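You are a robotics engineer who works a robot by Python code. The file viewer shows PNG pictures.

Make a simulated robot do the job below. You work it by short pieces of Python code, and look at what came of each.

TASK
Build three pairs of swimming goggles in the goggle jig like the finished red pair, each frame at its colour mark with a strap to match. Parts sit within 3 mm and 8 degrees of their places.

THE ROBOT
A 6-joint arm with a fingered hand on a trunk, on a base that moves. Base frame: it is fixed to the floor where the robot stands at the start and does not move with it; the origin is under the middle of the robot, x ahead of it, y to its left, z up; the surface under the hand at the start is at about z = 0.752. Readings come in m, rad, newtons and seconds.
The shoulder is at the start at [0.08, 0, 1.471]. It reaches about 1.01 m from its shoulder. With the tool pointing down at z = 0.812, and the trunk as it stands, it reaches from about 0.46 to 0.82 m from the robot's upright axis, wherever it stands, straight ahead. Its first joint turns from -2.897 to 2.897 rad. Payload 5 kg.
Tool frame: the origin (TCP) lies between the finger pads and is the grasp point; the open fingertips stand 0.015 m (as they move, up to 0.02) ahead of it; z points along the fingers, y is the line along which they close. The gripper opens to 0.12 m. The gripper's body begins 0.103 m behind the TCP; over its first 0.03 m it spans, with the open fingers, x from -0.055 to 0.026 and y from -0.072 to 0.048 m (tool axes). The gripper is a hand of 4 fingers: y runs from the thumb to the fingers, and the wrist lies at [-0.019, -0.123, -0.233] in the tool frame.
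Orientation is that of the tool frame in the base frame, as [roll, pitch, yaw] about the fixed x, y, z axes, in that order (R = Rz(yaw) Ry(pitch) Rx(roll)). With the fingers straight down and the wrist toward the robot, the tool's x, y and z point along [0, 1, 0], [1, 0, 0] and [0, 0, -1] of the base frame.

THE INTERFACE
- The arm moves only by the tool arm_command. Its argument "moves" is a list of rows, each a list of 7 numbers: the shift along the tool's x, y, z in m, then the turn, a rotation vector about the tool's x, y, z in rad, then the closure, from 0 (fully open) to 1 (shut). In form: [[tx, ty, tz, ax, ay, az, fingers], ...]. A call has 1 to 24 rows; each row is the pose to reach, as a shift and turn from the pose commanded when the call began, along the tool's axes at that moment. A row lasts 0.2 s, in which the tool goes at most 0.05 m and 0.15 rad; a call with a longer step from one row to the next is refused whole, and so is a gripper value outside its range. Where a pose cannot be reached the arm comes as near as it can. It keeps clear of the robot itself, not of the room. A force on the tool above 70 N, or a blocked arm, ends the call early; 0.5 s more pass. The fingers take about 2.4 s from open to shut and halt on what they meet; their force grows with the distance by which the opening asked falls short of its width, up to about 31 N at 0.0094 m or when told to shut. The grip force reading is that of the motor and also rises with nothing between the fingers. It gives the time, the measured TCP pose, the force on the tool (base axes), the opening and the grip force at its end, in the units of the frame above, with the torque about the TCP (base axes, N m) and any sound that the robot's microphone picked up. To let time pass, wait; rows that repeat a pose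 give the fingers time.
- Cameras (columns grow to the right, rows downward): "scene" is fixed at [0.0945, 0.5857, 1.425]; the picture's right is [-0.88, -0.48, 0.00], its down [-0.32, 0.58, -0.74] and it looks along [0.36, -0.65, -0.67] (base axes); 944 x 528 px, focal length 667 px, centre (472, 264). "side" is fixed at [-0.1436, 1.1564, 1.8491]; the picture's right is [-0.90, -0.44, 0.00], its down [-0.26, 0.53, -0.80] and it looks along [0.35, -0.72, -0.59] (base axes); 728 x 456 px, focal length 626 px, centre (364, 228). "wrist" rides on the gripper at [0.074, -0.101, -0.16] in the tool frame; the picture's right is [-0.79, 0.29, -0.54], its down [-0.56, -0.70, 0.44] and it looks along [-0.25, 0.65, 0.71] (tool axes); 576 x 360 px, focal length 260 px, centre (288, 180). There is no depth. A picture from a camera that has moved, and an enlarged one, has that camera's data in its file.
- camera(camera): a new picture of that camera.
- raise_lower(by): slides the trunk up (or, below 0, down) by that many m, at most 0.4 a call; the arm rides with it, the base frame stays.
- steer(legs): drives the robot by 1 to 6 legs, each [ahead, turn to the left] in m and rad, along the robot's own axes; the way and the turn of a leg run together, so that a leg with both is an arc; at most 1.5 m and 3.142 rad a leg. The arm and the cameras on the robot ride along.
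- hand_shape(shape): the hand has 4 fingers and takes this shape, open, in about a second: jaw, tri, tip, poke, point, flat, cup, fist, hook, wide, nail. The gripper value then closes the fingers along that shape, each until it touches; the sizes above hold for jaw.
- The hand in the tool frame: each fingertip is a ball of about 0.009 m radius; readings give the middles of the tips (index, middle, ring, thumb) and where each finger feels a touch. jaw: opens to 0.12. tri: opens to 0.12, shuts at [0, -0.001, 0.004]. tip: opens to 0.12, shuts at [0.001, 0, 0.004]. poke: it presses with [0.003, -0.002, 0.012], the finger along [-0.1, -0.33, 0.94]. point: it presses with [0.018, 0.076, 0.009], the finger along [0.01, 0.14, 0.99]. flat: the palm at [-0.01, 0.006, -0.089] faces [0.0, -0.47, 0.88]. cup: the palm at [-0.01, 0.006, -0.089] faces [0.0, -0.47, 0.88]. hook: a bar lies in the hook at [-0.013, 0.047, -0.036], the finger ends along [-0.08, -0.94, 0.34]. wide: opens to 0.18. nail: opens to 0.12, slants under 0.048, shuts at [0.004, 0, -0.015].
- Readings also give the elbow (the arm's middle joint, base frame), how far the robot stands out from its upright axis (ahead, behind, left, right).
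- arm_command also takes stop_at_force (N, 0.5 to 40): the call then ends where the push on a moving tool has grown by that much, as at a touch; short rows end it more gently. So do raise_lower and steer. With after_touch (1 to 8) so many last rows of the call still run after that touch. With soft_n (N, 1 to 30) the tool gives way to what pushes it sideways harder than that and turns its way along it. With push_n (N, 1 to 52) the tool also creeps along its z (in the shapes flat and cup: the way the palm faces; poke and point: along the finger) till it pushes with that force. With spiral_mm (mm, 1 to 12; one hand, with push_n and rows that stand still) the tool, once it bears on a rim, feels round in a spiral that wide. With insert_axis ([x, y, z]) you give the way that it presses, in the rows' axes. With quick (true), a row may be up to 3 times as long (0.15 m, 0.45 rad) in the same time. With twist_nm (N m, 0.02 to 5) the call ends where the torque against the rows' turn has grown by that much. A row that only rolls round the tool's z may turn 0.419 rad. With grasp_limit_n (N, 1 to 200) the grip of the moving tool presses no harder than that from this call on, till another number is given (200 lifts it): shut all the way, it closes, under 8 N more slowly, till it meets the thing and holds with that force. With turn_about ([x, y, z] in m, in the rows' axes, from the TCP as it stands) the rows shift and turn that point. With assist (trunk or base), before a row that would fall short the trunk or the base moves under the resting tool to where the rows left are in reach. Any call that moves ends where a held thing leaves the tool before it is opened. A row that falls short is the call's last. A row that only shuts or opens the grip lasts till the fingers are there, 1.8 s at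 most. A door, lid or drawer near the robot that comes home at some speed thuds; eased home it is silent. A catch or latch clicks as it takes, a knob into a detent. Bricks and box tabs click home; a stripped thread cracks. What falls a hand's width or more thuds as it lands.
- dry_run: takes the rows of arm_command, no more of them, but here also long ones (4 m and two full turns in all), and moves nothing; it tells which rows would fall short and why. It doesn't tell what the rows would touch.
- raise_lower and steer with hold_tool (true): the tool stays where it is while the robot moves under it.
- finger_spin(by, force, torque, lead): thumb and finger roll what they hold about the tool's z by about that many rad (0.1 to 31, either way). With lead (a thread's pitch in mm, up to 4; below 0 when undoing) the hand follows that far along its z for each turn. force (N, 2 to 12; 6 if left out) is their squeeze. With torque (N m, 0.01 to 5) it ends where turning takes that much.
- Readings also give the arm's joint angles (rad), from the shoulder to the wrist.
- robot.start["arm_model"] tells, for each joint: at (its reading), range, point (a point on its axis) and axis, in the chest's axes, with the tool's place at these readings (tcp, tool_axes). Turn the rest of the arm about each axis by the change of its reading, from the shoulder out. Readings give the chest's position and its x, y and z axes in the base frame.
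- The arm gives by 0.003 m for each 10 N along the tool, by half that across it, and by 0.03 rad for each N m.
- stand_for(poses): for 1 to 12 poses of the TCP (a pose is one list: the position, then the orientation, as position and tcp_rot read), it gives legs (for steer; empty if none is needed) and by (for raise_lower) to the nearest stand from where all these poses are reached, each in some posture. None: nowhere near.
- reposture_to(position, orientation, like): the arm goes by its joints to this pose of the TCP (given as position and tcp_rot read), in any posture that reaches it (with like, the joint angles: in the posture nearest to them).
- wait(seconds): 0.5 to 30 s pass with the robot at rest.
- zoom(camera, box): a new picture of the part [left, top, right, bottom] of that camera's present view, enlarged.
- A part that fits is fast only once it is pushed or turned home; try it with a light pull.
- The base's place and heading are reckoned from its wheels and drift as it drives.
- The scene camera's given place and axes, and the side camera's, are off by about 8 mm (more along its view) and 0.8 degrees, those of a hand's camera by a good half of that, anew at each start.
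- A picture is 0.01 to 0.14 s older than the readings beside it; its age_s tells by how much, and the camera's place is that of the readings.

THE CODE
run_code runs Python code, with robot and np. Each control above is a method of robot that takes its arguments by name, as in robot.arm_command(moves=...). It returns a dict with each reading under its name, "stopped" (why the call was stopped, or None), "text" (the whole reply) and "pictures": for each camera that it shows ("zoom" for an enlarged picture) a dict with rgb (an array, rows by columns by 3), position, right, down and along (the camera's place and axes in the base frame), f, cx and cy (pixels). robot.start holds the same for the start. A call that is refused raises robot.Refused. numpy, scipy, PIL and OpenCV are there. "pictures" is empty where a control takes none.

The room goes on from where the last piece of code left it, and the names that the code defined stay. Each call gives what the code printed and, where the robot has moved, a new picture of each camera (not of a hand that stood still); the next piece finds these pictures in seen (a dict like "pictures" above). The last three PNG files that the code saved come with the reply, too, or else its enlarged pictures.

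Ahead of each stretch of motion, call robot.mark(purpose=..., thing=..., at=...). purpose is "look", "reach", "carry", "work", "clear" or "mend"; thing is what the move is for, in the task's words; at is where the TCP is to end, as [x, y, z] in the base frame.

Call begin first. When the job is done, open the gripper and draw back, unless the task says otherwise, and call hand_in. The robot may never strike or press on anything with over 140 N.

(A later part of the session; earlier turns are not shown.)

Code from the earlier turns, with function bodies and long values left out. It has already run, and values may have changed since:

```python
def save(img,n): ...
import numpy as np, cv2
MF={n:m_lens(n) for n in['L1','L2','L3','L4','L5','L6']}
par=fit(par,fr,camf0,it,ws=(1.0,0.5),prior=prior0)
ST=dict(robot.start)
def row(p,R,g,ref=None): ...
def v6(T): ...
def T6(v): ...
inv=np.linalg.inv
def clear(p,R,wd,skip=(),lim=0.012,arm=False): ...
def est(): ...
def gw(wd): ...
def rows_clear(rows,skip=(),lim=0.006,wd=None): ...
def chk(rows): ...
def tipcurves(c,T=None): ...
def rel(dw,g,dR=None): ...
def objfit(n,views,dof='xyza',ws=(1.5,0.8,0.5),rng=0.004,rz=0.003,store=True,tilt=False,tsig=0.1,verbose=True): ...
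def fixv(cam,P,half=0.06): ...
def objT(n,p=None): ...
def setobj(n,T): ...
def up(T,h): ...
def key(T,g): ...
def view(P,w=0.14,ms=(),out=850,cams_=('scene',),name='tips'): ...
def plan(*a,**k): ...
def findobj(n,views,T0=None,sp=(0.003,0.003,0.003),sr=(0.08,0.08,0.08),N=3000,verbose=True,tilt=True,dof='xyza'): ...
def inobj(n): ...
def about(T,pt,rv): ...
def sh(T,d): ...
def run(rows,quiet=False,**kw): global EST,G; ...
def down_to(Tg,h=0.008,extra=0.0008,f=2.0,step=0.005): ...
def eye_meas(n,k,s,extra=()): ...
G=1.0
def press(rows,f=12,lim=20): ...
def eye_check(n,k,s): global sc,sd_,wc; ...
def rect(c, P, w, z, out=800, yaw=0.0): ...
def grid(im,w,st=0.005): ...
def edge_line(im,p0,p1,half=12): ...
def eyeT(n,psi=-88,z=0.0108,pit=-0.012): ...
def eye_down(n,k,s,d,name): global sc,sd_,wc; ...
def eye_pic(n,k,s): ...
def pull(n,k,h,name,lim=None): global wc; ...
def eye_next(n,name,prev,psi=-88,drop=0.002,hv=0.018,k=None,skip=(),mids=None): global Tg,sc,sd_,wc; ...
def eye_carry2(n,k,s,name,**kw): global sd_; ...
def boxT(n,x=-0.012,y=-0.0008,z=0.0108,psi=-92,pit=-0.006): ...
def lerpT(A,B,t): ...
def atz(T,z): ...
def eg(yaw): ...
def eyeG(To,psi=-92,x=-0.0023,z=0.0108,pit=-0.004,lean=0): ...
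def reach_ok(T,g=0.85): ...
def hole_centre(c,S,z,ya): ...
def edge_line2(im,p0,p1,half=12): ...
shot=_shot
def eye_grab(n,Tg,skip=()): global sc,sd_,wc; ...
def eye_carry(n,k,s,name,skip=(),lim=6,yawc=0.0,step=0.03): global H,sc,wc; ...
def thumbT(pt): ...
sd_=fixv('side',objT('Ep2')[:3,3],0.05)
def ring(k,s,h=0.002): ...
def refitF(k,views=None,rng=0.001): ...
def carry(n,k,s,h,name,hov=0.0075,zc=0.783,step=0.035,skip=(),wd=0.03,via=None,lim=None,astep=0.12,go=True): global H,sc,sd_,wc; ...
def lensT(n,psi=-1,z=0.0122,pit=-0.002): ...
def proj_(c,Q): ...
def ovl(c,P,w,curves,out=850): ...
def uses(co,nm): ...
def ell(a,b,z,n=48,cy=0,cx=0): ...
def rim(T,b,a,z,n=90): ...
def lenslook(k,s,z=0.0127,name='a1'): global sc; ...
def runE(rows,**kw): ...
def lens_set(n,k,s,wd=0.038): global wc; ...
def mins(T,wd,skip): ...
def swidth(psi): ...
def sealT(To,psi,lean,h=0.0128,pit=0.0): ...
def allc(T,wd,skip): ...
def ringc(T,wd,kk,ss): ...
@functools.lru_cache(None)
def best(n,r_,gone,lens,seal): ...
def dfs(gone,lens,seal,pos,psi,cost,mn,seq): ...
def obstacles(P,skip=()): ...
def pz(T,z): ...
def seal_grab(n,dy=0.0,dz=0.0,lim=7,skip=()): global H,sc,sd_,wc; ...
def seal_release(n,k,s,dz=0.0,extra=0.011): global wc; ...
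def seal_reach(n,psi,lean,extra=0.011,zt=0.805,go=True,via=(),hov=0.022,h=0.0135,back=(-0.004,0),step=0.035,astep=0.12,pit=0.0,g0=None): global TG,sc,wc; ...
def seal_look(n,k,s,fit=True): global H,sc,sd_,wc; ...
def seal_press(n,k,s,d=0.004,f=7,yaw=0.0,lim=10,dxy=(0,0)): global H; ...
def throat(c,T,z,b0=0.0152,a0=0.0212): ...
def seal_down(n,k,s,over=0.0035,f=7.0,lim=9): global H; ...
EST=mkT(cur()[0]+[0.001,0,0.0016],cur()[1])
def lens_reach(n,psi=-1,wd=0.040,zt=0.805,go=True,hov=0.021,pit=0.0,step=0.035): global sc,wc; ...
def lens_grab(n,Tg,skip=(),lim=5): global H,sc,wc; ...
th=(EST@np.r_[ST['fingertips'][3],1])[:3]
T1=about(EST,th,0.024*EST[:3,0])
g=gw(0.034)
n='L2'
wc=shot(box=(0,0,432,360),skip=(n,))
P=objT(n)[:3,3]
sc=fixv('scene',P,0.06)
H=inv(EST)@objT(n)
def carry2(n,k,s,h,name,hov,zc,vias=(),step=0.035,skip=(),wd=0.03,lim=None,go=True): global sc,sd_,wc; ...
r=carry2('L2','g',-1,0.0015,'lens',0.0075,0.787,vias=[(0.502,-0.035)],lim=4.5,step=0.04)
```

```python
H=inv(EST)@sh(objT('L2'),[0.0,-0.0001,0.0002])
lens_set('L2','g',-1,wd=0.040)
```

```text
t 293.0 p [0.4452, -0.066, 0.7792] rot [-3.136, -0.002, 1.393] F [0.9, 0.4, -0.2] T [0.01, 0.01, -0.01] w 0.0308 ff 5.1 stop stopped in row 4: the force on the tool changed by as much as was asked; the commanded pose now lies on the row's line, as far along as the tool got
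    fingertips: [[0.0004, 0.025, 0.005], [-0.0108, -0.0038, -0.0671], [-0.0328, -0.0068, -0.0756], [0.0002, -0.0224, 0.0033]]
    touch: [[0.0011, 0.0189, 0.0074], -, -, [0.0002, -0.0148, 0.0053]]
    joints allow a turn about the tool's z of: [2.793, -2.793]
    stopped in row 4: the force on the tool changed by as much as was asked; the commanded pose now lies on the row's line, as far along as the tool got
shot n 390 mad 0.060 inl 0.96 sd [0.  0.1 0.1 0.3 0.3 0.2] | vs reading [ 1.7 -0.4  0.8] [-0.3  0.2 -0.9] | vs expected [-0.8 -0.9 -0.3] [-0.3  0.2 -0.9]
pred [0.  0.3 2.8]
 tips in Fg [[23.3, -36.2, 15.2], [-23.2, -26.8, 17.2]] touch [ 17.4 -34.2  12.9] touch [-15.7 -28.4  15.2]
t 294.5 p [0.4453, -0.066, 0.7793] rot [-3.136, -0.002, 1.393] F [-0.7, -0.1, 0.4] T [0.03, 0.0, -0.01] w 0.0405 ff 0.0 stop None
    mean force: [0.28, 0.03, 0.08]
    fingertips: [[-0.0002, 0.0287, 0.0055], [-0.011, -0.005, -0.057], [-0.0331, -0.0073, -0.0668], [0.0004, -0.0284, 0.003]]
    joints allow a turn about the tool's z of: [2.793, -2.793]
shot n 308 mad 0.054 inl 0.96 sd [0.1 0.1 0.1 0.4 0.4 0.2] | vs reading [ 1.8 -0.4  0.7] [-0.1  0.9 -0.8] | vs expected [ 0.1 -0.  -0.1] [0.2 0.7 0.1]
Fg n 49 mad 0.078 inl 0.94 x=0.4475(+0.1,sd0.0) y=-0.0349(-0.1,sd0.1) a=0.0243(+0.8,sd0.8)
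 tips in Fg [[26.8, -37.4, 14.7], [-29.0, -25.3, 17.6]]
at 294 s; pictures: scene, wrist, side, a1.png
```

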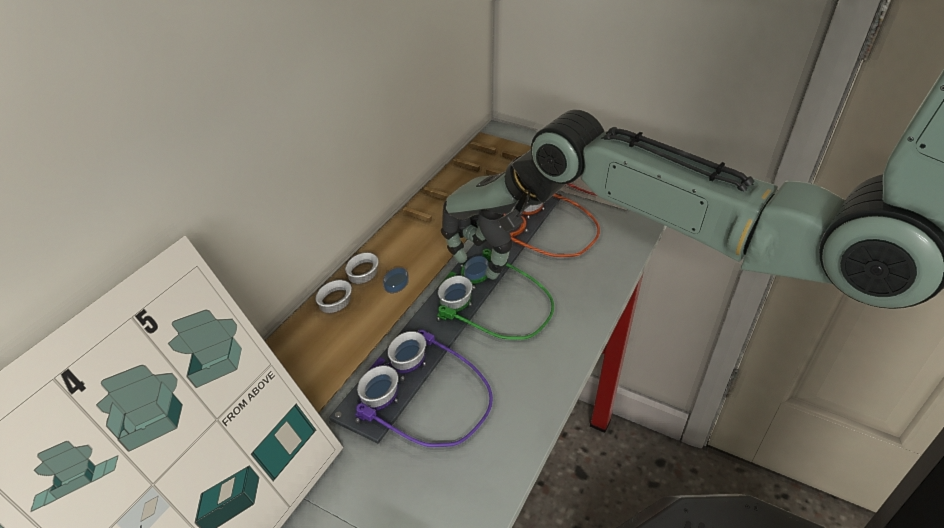

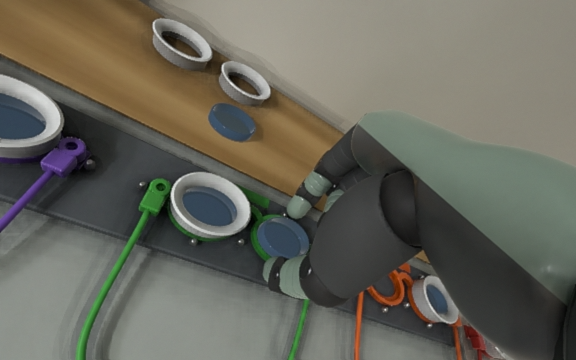

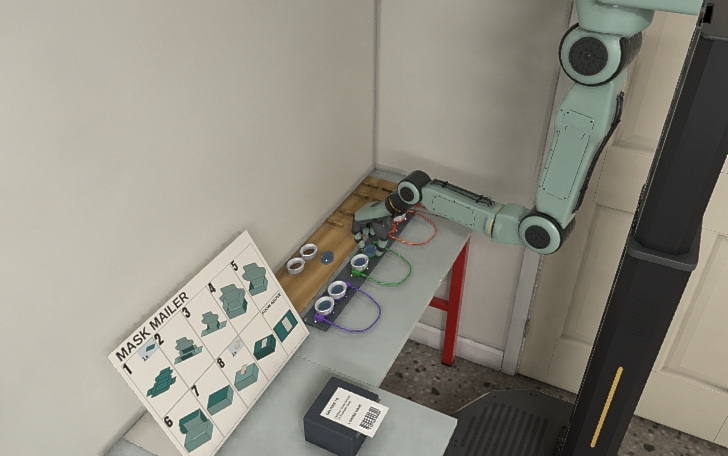

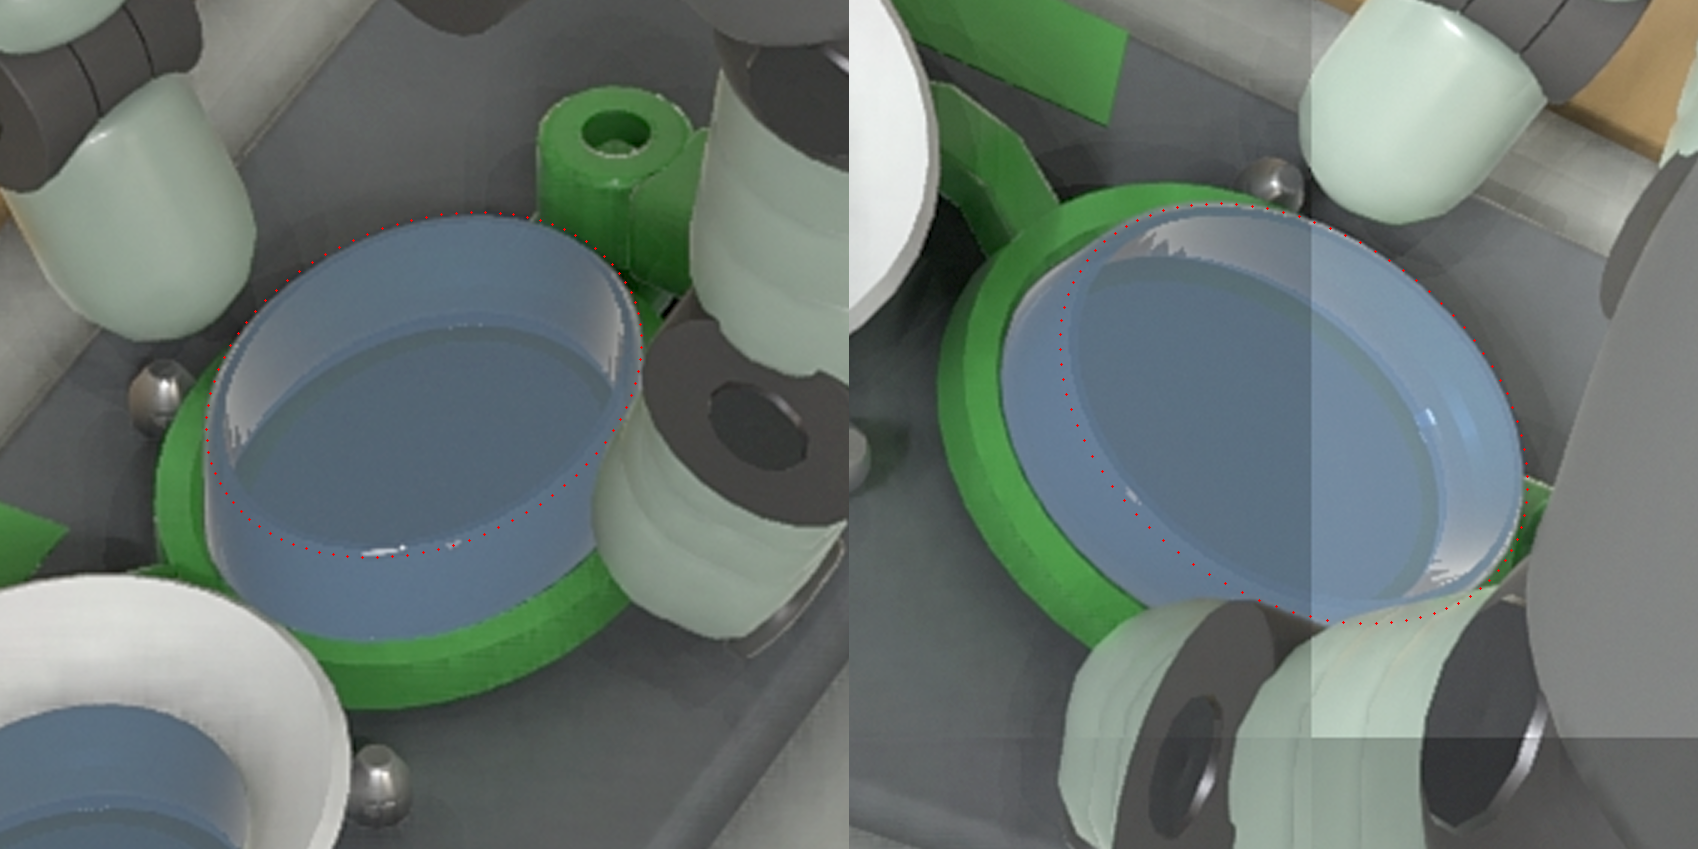

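```python
for q in ((-53,25),(-55,25),(-53,28)):
    Tg=sealT(objT('S4'),*q,0.0135); print(q,clear(Tg[:3,3],Tg[:3,:3],swidth(q[0])+0.0105,skip=('S4',),lim=0.015))
    Tp=sealT(ring('g',-1,0.0057),q[0]+2,q[1],0.012); print('    place',clear(Tp[:3,3],Tp[:3,:3],swidth(q[0])+0.0105,skip=('L2',),lim=0.012))
seal_reach('S4',-53.5,27,extra=0.0103)
```

```text
(-53, 25) surf/nail:0.4 wall/idx:6.0 S3/thb:10.2 L4/thb:13.3
    place surf/nail:5.4 pins/thb:6.3 Fg/thb:7.5 S6/thb:7.7 Eg2/idx:9.7
(-55, 25) surf/nail:0.4 wall/idx:7.2 S3/thb:8.9 L4/thb:14.5
    place surf/nail:5.4 pins/thb:5.5 S6/thb:6.4 Fg/thb:7.5 Eg2/idx:8.6 L5/nail:11.1
(-53, 28) surf/nail:0.4 wall/idx:6.4 S3/thb:10.2 L4/thb:12.7
    place surf/nail:5.4 pins/thb:6.2 Fg/thb:7.5 S6/thb:7.7 Eg2/idx:9.5
10 True wd 0.0572
at grasp: surf/nail:0.4 wall/idx:6.7
t 296.9 p [0.5924, 0.0086, 0.7926] rot [3.14, -0.475, 0.692] F [0.9, -0.1, -0.2] T [0.01, -0.03, 0.0] w 0.0559 ff 0.0 stop None
    fingertips: [[-0.0001, 0.0376, 0.0048], [-0.0117, -0.0041, -0.0566], [-0.0331, -0.0076, -0.0661], [0.0003, -0.0375, 0.0029]]
    joints allow a turn about the tool's z of: [1.745, -0.349]
shot n 98 mad 0.031 inl 0.99 sd [0.3 0.4 0.2 1.7 1.5 0.4] | vs reading [1.6 0.1 1.7] [0.1 0.2 0.4] | vs expected [-0.5  0.7  0.2] [ 1.4 -3.6 -2.2]
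S4 n 68 mad 0.024 inl 1.00 x=0.6004(+0.1,sd0.0) y=0.0095(+0.0,sd0.0) a=0.0598(+3.0,sd5.7)
 tips in S4 [[17.6, -29.5, 34.7], [-27.2, 30.8, 36.5]]
at 297 s; pictures: scene, wrist, side, tips.png
```

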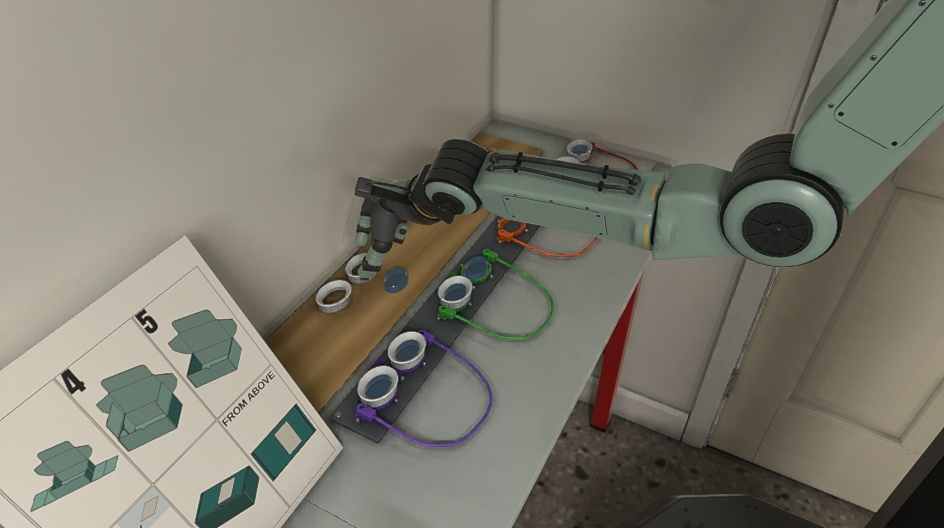

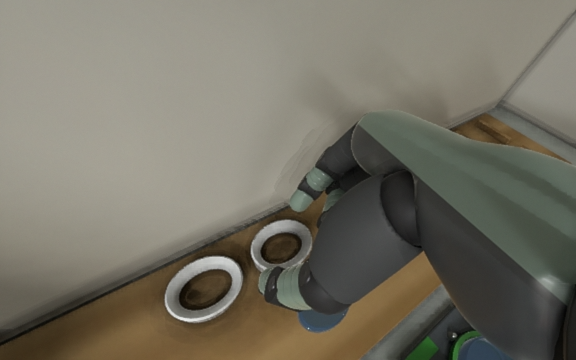

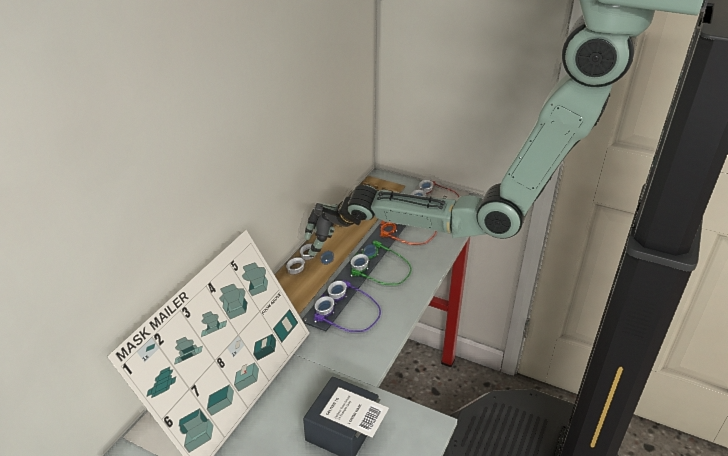

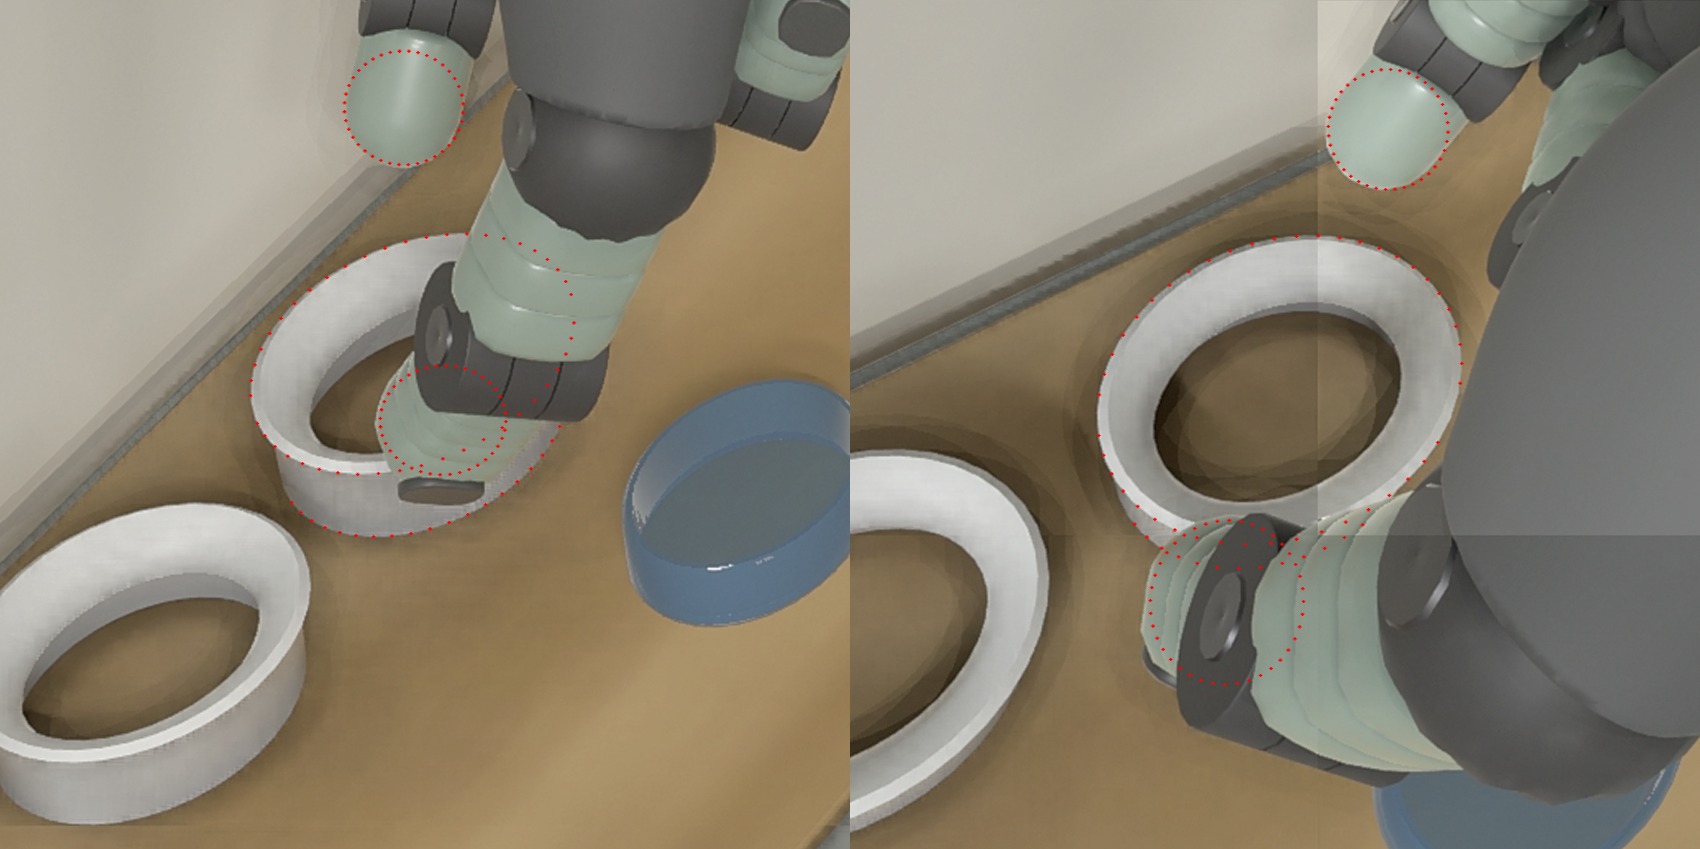

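```python
refitF('g'); seal_grab('S4',dy=0.0002,dz=-0.0003)
```

```text
Fg n 36 mad 0.068 inl 0.94 x=0.4473(-0.2,sd0.0) y=-0.0350(-0.1,sd0.1) a=0.0227(-1.5,sd1.0)
t 298.5 p [0.5984, 0.0075, 0.7698] rot [3.141, -0.47, 0.701] F [-0.2, 0.1, -0.2] T [0.01, 0.03, 0.02] w 0.0559 ff 0.2 stop None
    fingertips: [[-0.0001, 0.0376, 0.0048], [-0.0117, -0.0041, -0.0566], [-0.0331, -0.0076, -0.0661], [0.0003, -0.0375, 0.0029]]
    joints allow a turn about the tool's z of: [1.396, -0.349]
t 299.8 p [0.5983, 0.0073, 0.7698] rot [3.141, -0.47, 0.701] F [-0.3, 0.2, 0.6] T [-0.01, 0.03, 0.0] w 0.0425 ff 6.6 stop None
    mean force: [0.01, 0.3, 0.02]
    fingertips: [[0.0007, 0.0298, 0.0049], [-0.0124, -0.0039, -0.0609], [-0.0325, -0.0076, -0.0709], [0.0014, -0.0331, 0.0043]]
    touch: [[-0.0007, 0.0231, 0.0038], -, -, [0.0024, -0.0256, 0.0069]]
    joints allow a turn about the tool's z of: [1.396, -0.349]
shot n 74 mad 0.027 inl 1.00 sd [0.4 0.4 0.2 2.1 1.9 0.7] | vs reading [ 1.1 -0.4  2.2] [ 0.7 -0.5  0.4] | vs expected [ 0.7 -0.7  0.1] [-0.5  0.1  4.2]
S4 n 66 mad 0.055 inl 0.98 pos [0.6016 0.0093 0.7554] yaw 0.009 tilt 0.003 0.002 | moved [ 1.3 -0.2  0.1] sd [ 0.1  0.1  0.1 12.9  2.2  7.9]
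 tips in S4 [[18.9, -23.5, 12.6], [-20.9, 25.2, 13.2]] touch [ 13.3 -19.4  12.9] touch [-14.5  20.8  11.4]
at 300 s; pictures: scene, wrist, side, tips.png
```

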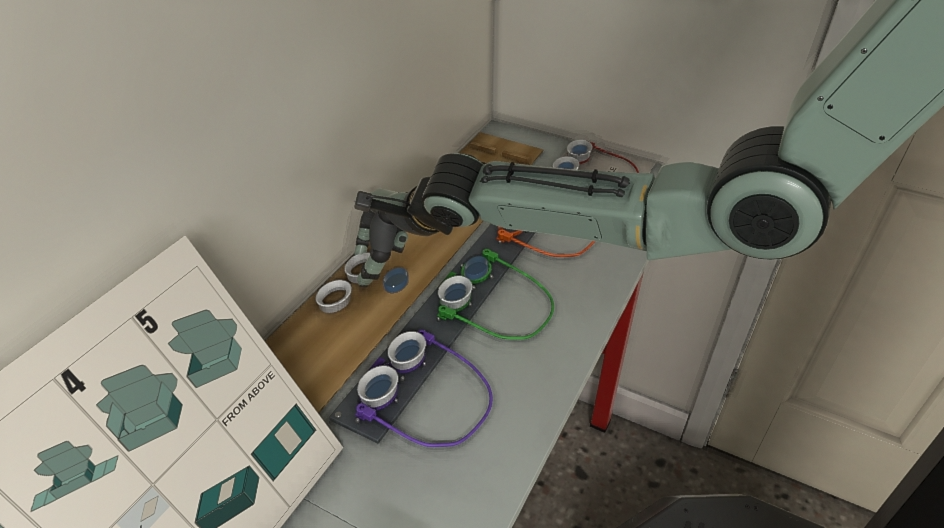

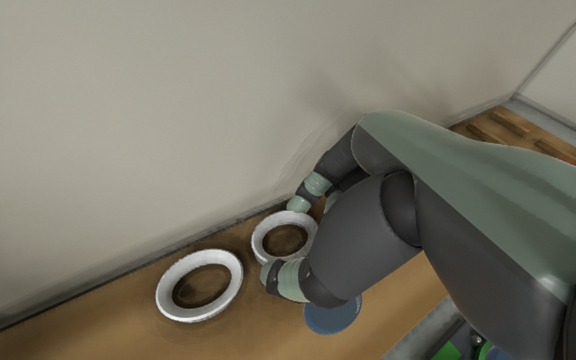

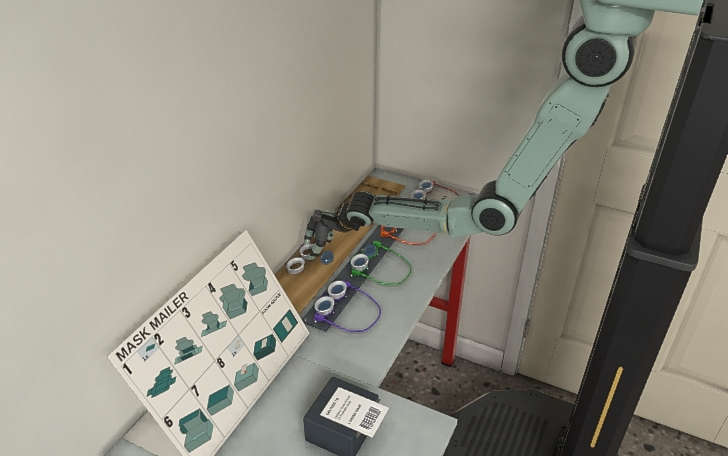

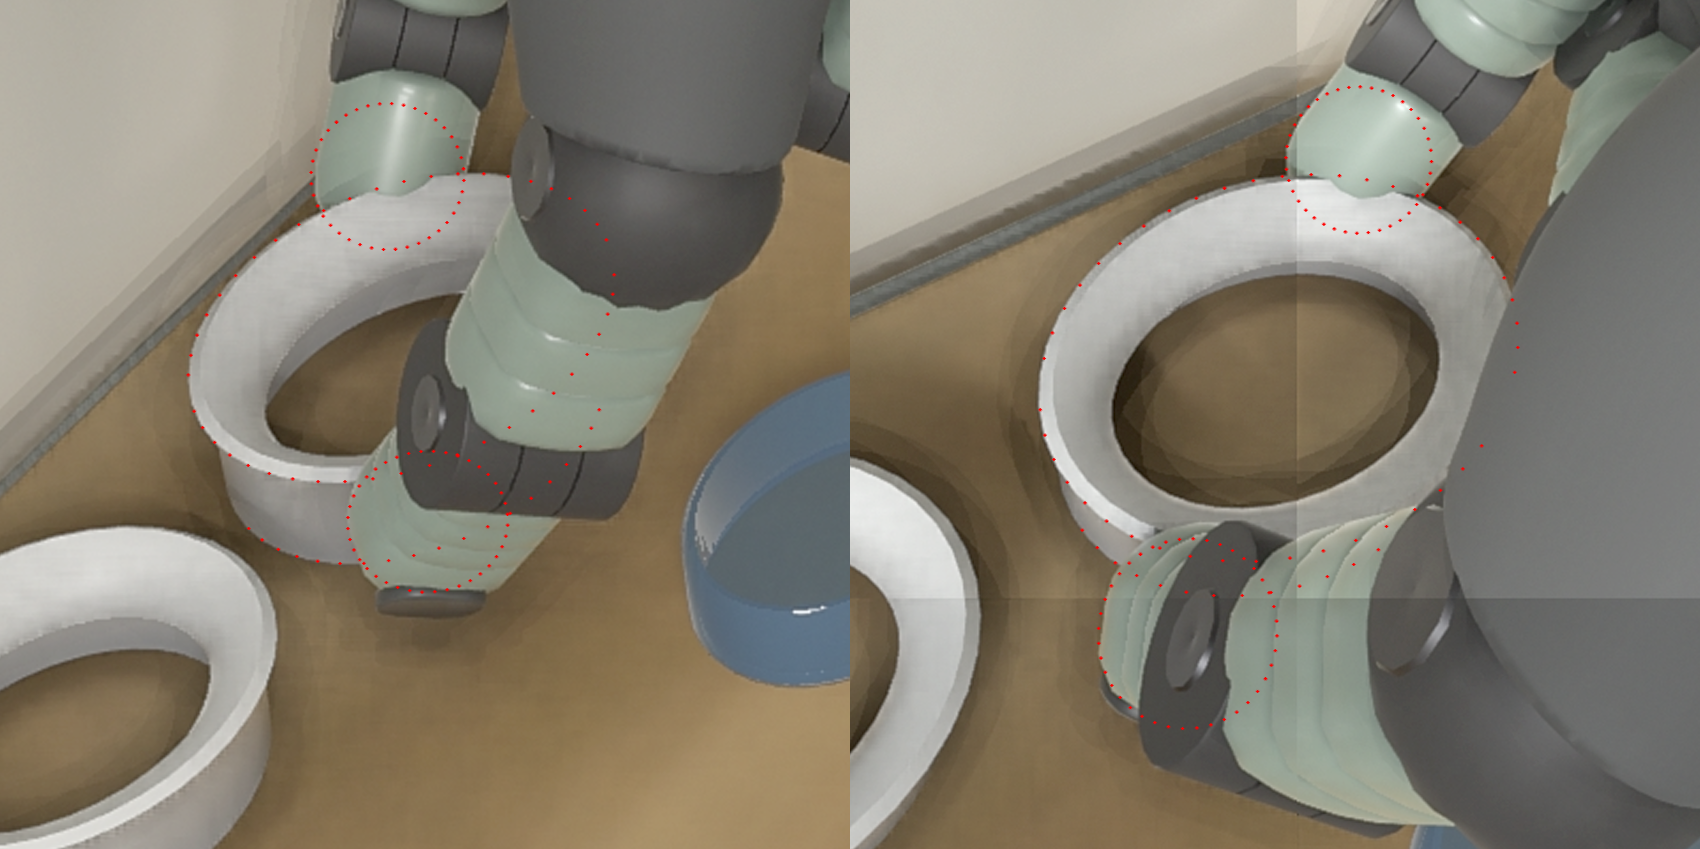

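```python
par['S4rx']=par['S4ry']=0.; par['S4z']=0.7553; H=inv(EST)@objT('S4')
r=carry2('S4','g',-1,0.0057,'seal',0.011,0.787,vias=[(0.50,-0.058)],wd=0.045,skip=('L2','L5'),step=0.032)
```

```text
8 True
t 301.9 p [0.4451, -0.0707, 0.791] rot [3.139, -0.471, 0.712] F [0.3, 0.6, -0.4] T [0.0, -0.01, 0.02] w 0.0424 ff 6.8 stop None
    fingertips: [[0.0008, 0.0291, 0.0047], [-0.0116, -0.0025, -0.0705], [-0.0338, -0.006, -0.0785], [0.0014, -0.0331, 0.0043]]
    touch: [[-0.0018, 0.0229, 0.004], -, -, [0.0019, -0.0246, 0.0049]]
    joints allow a turn about the tool's z of: [2.443, -0.349]
shot n 237 mad 0.047 inl 0.97 sd [0.1 0.2 0.1 0.6 0.6 0.2] | vs reading [ 1.6 -0.7  1.4] [ 3.7 -0.2  1. ] | vs expected [ 0.8 -1.  -0.5] [ 2.4 -1.7 -2.8]
pred [ 0.8 -1.  10.5]
S4 n 74 mad 0.052 inl 0.99 pos [ 0.449  -0.0695  0.7751] yaw -0.046 tilt -0.018 -0.025 | moved [ 0.1 -0.5 -0.7] sd [ 0.1  0.1  0.1 15.8  1.7  7.6]
rel mm [ 0.92 -1.47  9.8 ] deg [-1.  -1.5 -3.9]
 tips in S4 [[20.2, -21.5, 12.6], [-22.3, 23.9, 15.2]] touch [ 14.  -18.8  12.3] touch [-15.9  18.3  14.6]
at 302 s; pictures: scene, wrist, side, tips.png
```

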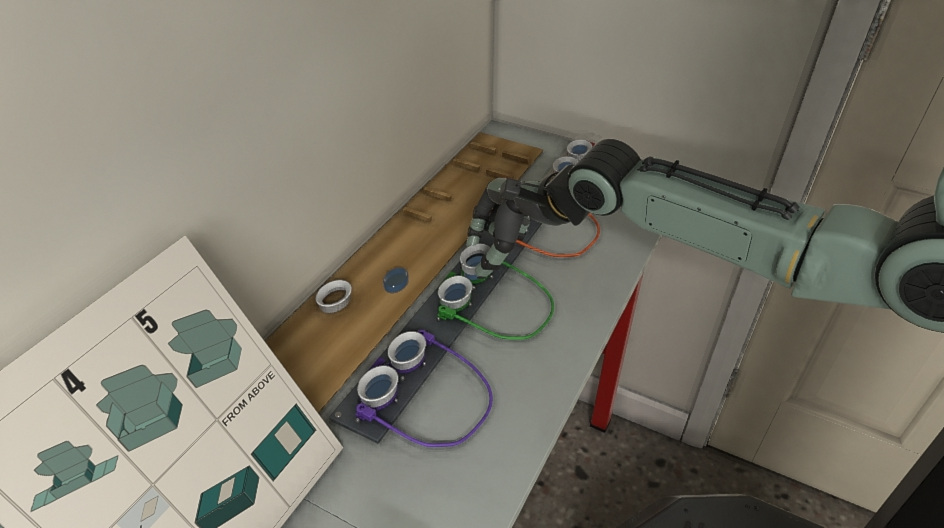

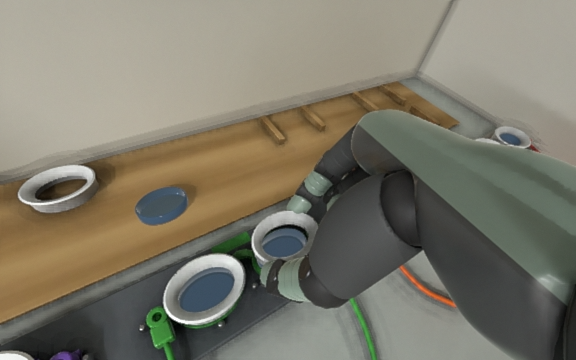

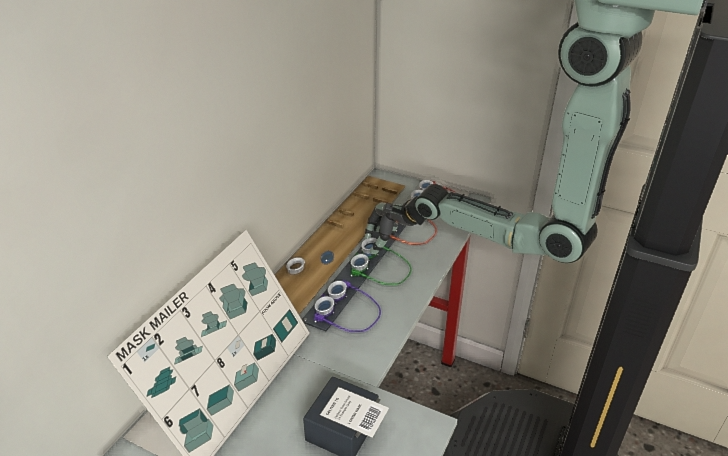

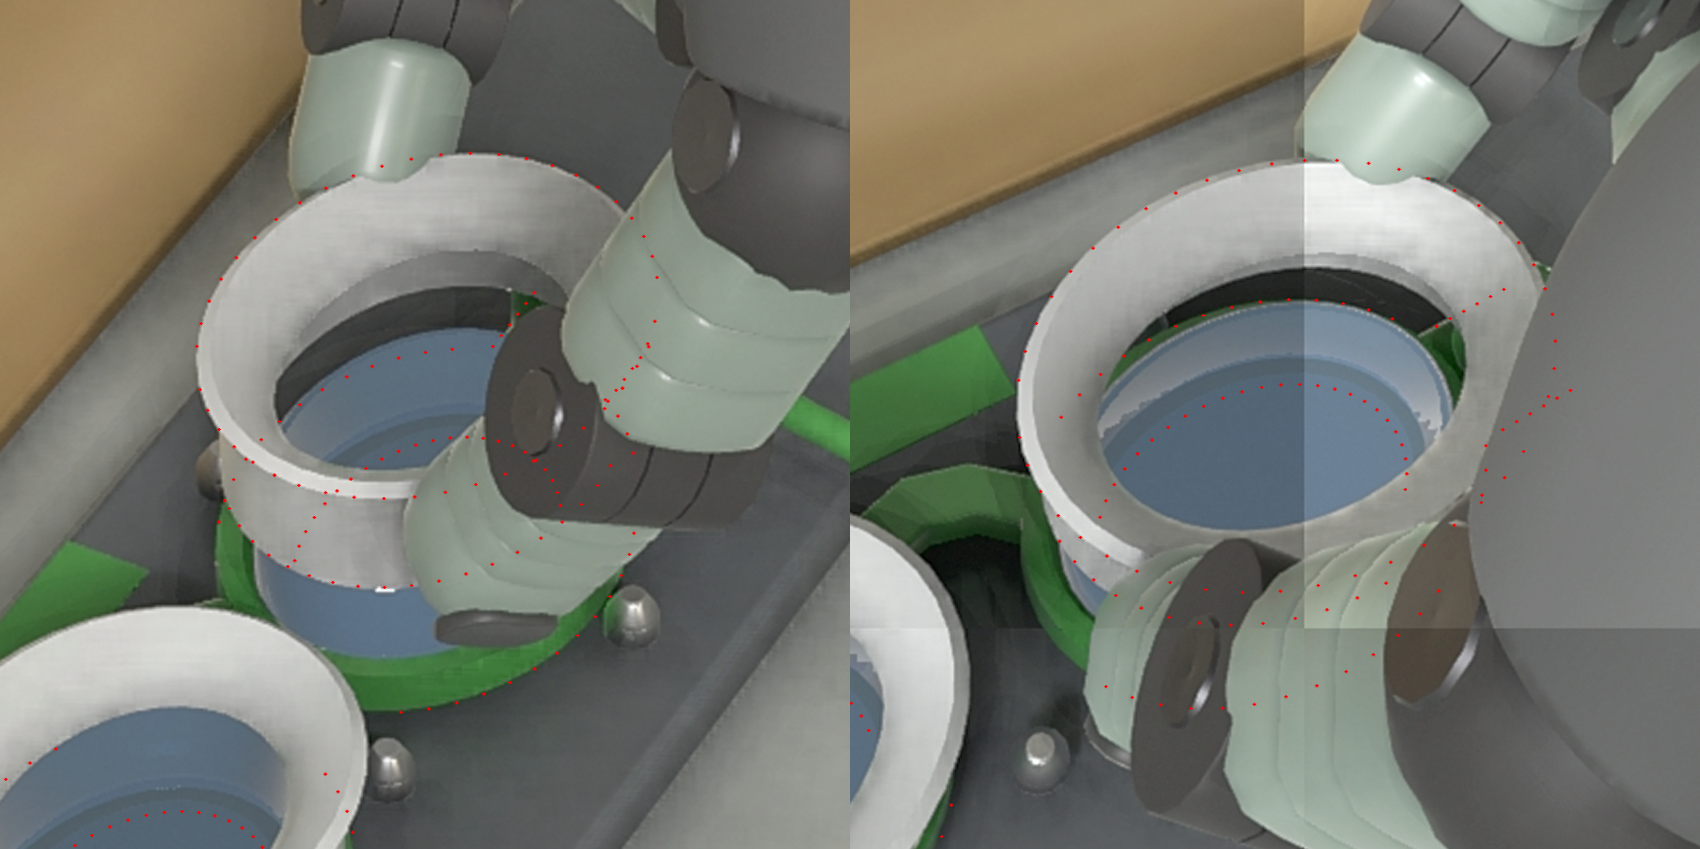

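```python
par['S4rx']*=0.7; par['S4ry']*=0.6; par['S4a']=-0.038; par['S4y']+=0.0001
v=seal_down('S4','g',-1,over=0.003)
```

```text
t 303.4 p [0.4445, -0.0686, 0.7799] rot [-3.119, -0.471, 0.761] F [-0.7, 0.4, 3.3] T [-0.02, -0.03, 0.0] w 0.0427 ff 8.8 stop None
    fingertips: [[-0.0001, 0.0291, 0.0037], [-0.0116, -0.0025, -0.0705], [-0.0328, -0.005, -0.0776], [-0.0002, -0.0318, 0.0028]]
    touch: [[-0.0022, 0.0232, 0.004], -, -, [0.0011, -0.025, 0.0036]]
    joints allow a turn about the tool's z of: [2.618, -3.142]
Fg n 15 mad 0.057 inl 0.87 x=0.4478(+0.4,sd0.1) y=-0.0351(-0.1,sd0.1) a=0.0250(+2.3,sd1.7)
shot n 246 mad 0.047 inl 0.96 sd [0.1 0.2 0.1 0.6 0.4 0.2] | vs reading [ 1.5 -0.8  1.9] [ 1.6 -0.1  1.6] | vs expected [-0.1 -0.   0.5] [ 2.4 -0.4  0.4]
S4 n 72 mad 0.056 inl 0.97 pos [ 0.4471 -0.0674  0.766 ] yaw 0.045 tilt 0.001 0.001 | moved [-0.9 -0.5  2. ] sd [ 0.1  0.1  0.1 13.4  1.6  8. ]
in ring mm [-1.47  0.72  6.41] deg [0.1 0.  1.1]
 tips in S4 [[19.3, -22.5, 11.9], [-21.5, 22.6, 13.9]] touch [ 14.1 -19.3  10.8] touch [-15.9  18.5  13.6]
at 303 s; pictures: scene, wrist, side, tips.png
```

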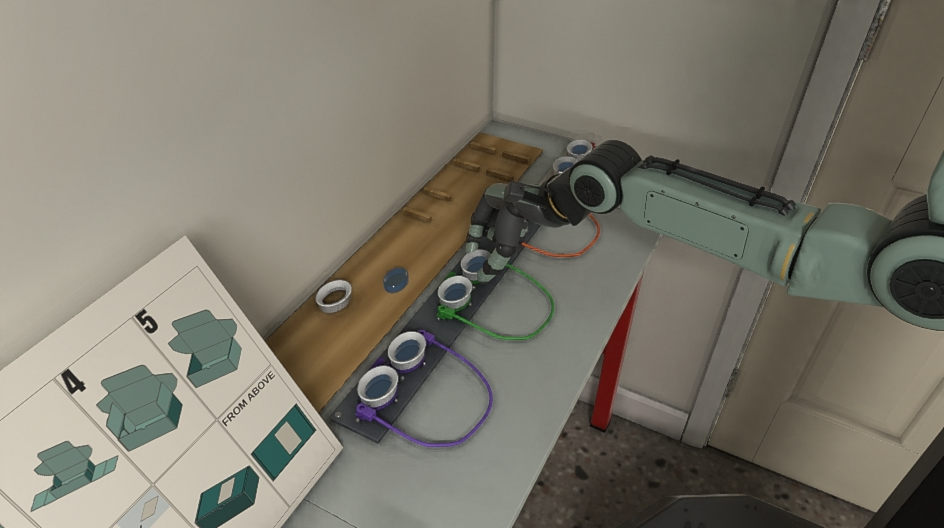

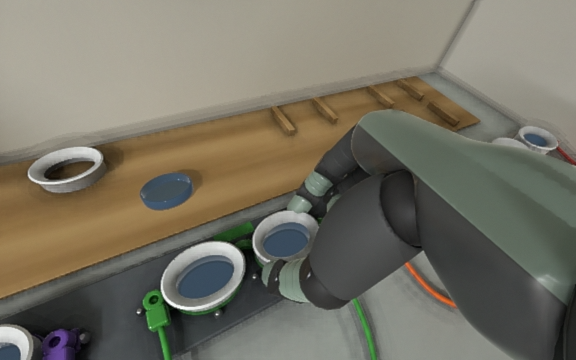

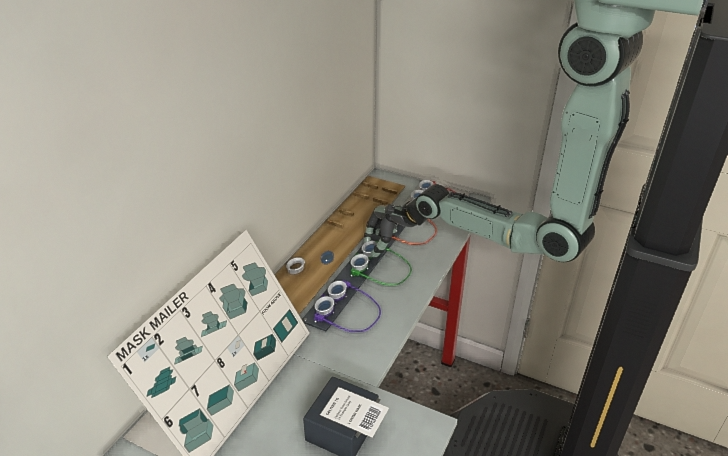

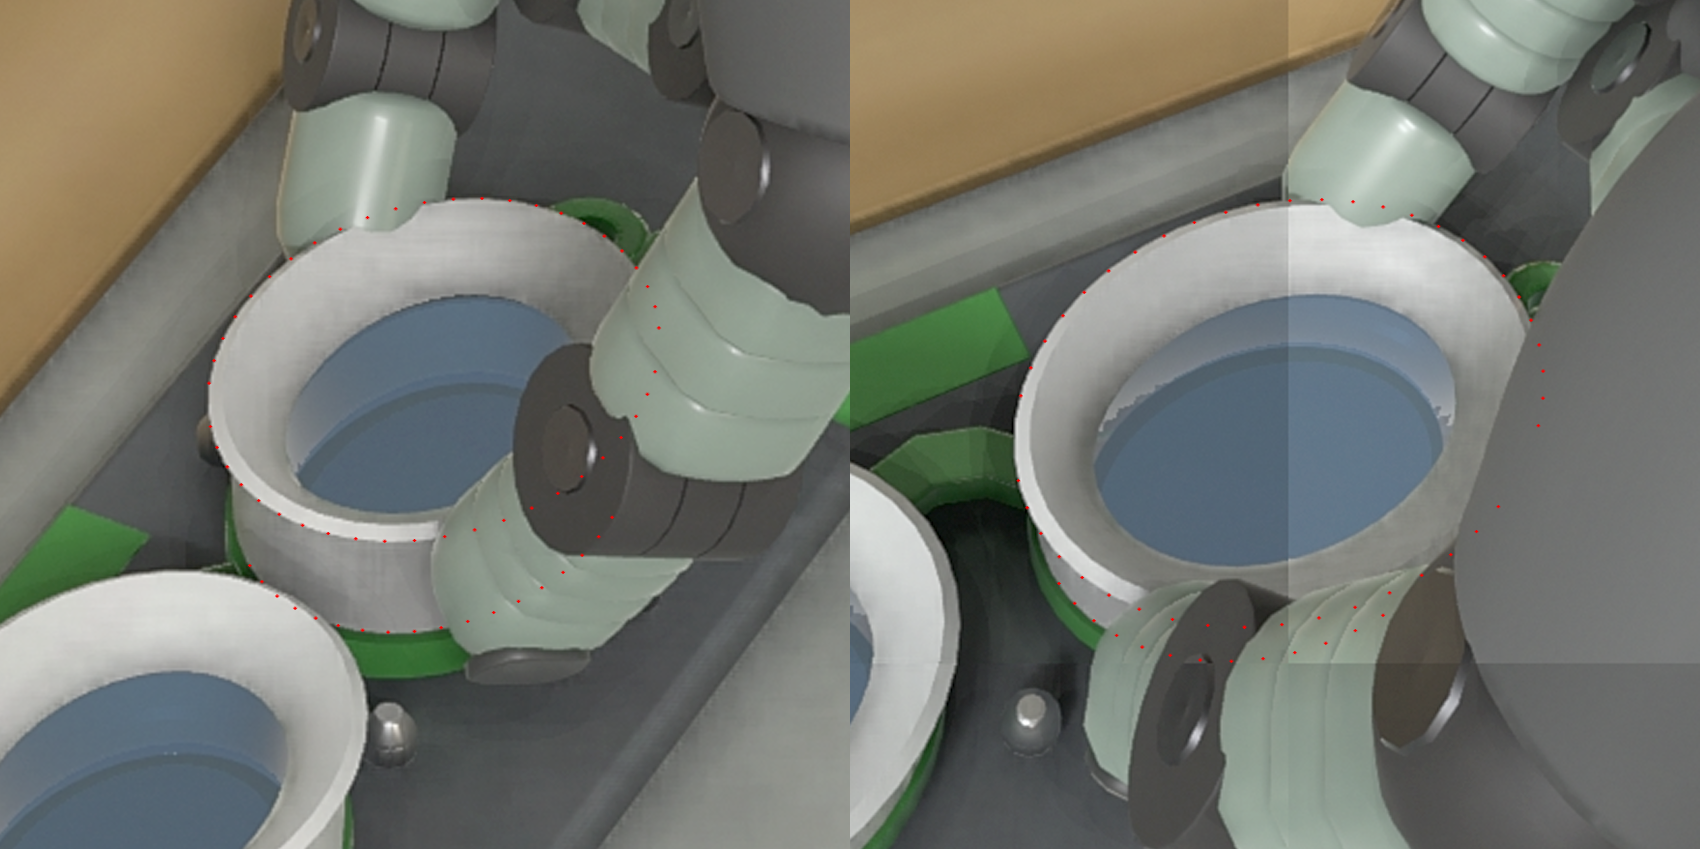

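```python
v=seal_press('S4','g',-1,d=0.0035,dxy=(0.0005,-0.0002))
```

```text
t 304.3 p [0.4442, -0.0692, 0.7793] rot [-3.121, -0.475, 0.762] F [-1.9, 0.3, 6.7] T [0.0, 0.0, 0.08] w 0.0425 ff 9.8 stop None
    fingertips: [[0.0007, 0.029, 0.0051], [-0.0116, -0.0025, -0.0705], [-0.0328, -0.005, -0.0776], [0.0005, -0.0331, 0.0038]]
    touch: [[-0.0011, 0.0223, 0.0048], -, -, [0.0039, -0.0251, 0.0039]]
    joints allow a turn about the tool's z of: [2.618, -3.142]
    heard: snap
Fg n 17 mad 0.079 inl 0.94 x=0.4484(+0.6,sd0.1) y=-0.0352(-0.1,sd0.1) a=0.0279(+2.9,sd2.4)
shot n 241 mad 0.051 inl 0.93 sd [0.1 0.2 0.1 0.7 0.5 0.3] | vs reading [ 1.6 -0.8  1. ] [1.1 2.6 2.1] | vs expected [ 0.1 -0.  -1. ] [ 0.9 -1.4  0.6]
S4 n 71 mad 0.057 inl 1.00 pos [ 0.4474 -0.0678  0.7649] yaw 0.030 tilt -0.002 -0.008 | moved [ 0.6  0.2 -0.5] sd [ 0.1  0.1  0.1 13.4  1.6  7.2]
in ring mm [-1.84  0.46  5.31] deg [-0.1 -0.5  0.1]
 tips in S4 [[20.2, -21.4, 10.3], [-22.4, 23.7, 13.1]] touch [ 14.3 -17.7  10. ] touch [-14.7  19.9  14.3]
at 304 s; pictures: scene, wrist, side, tips.png
```

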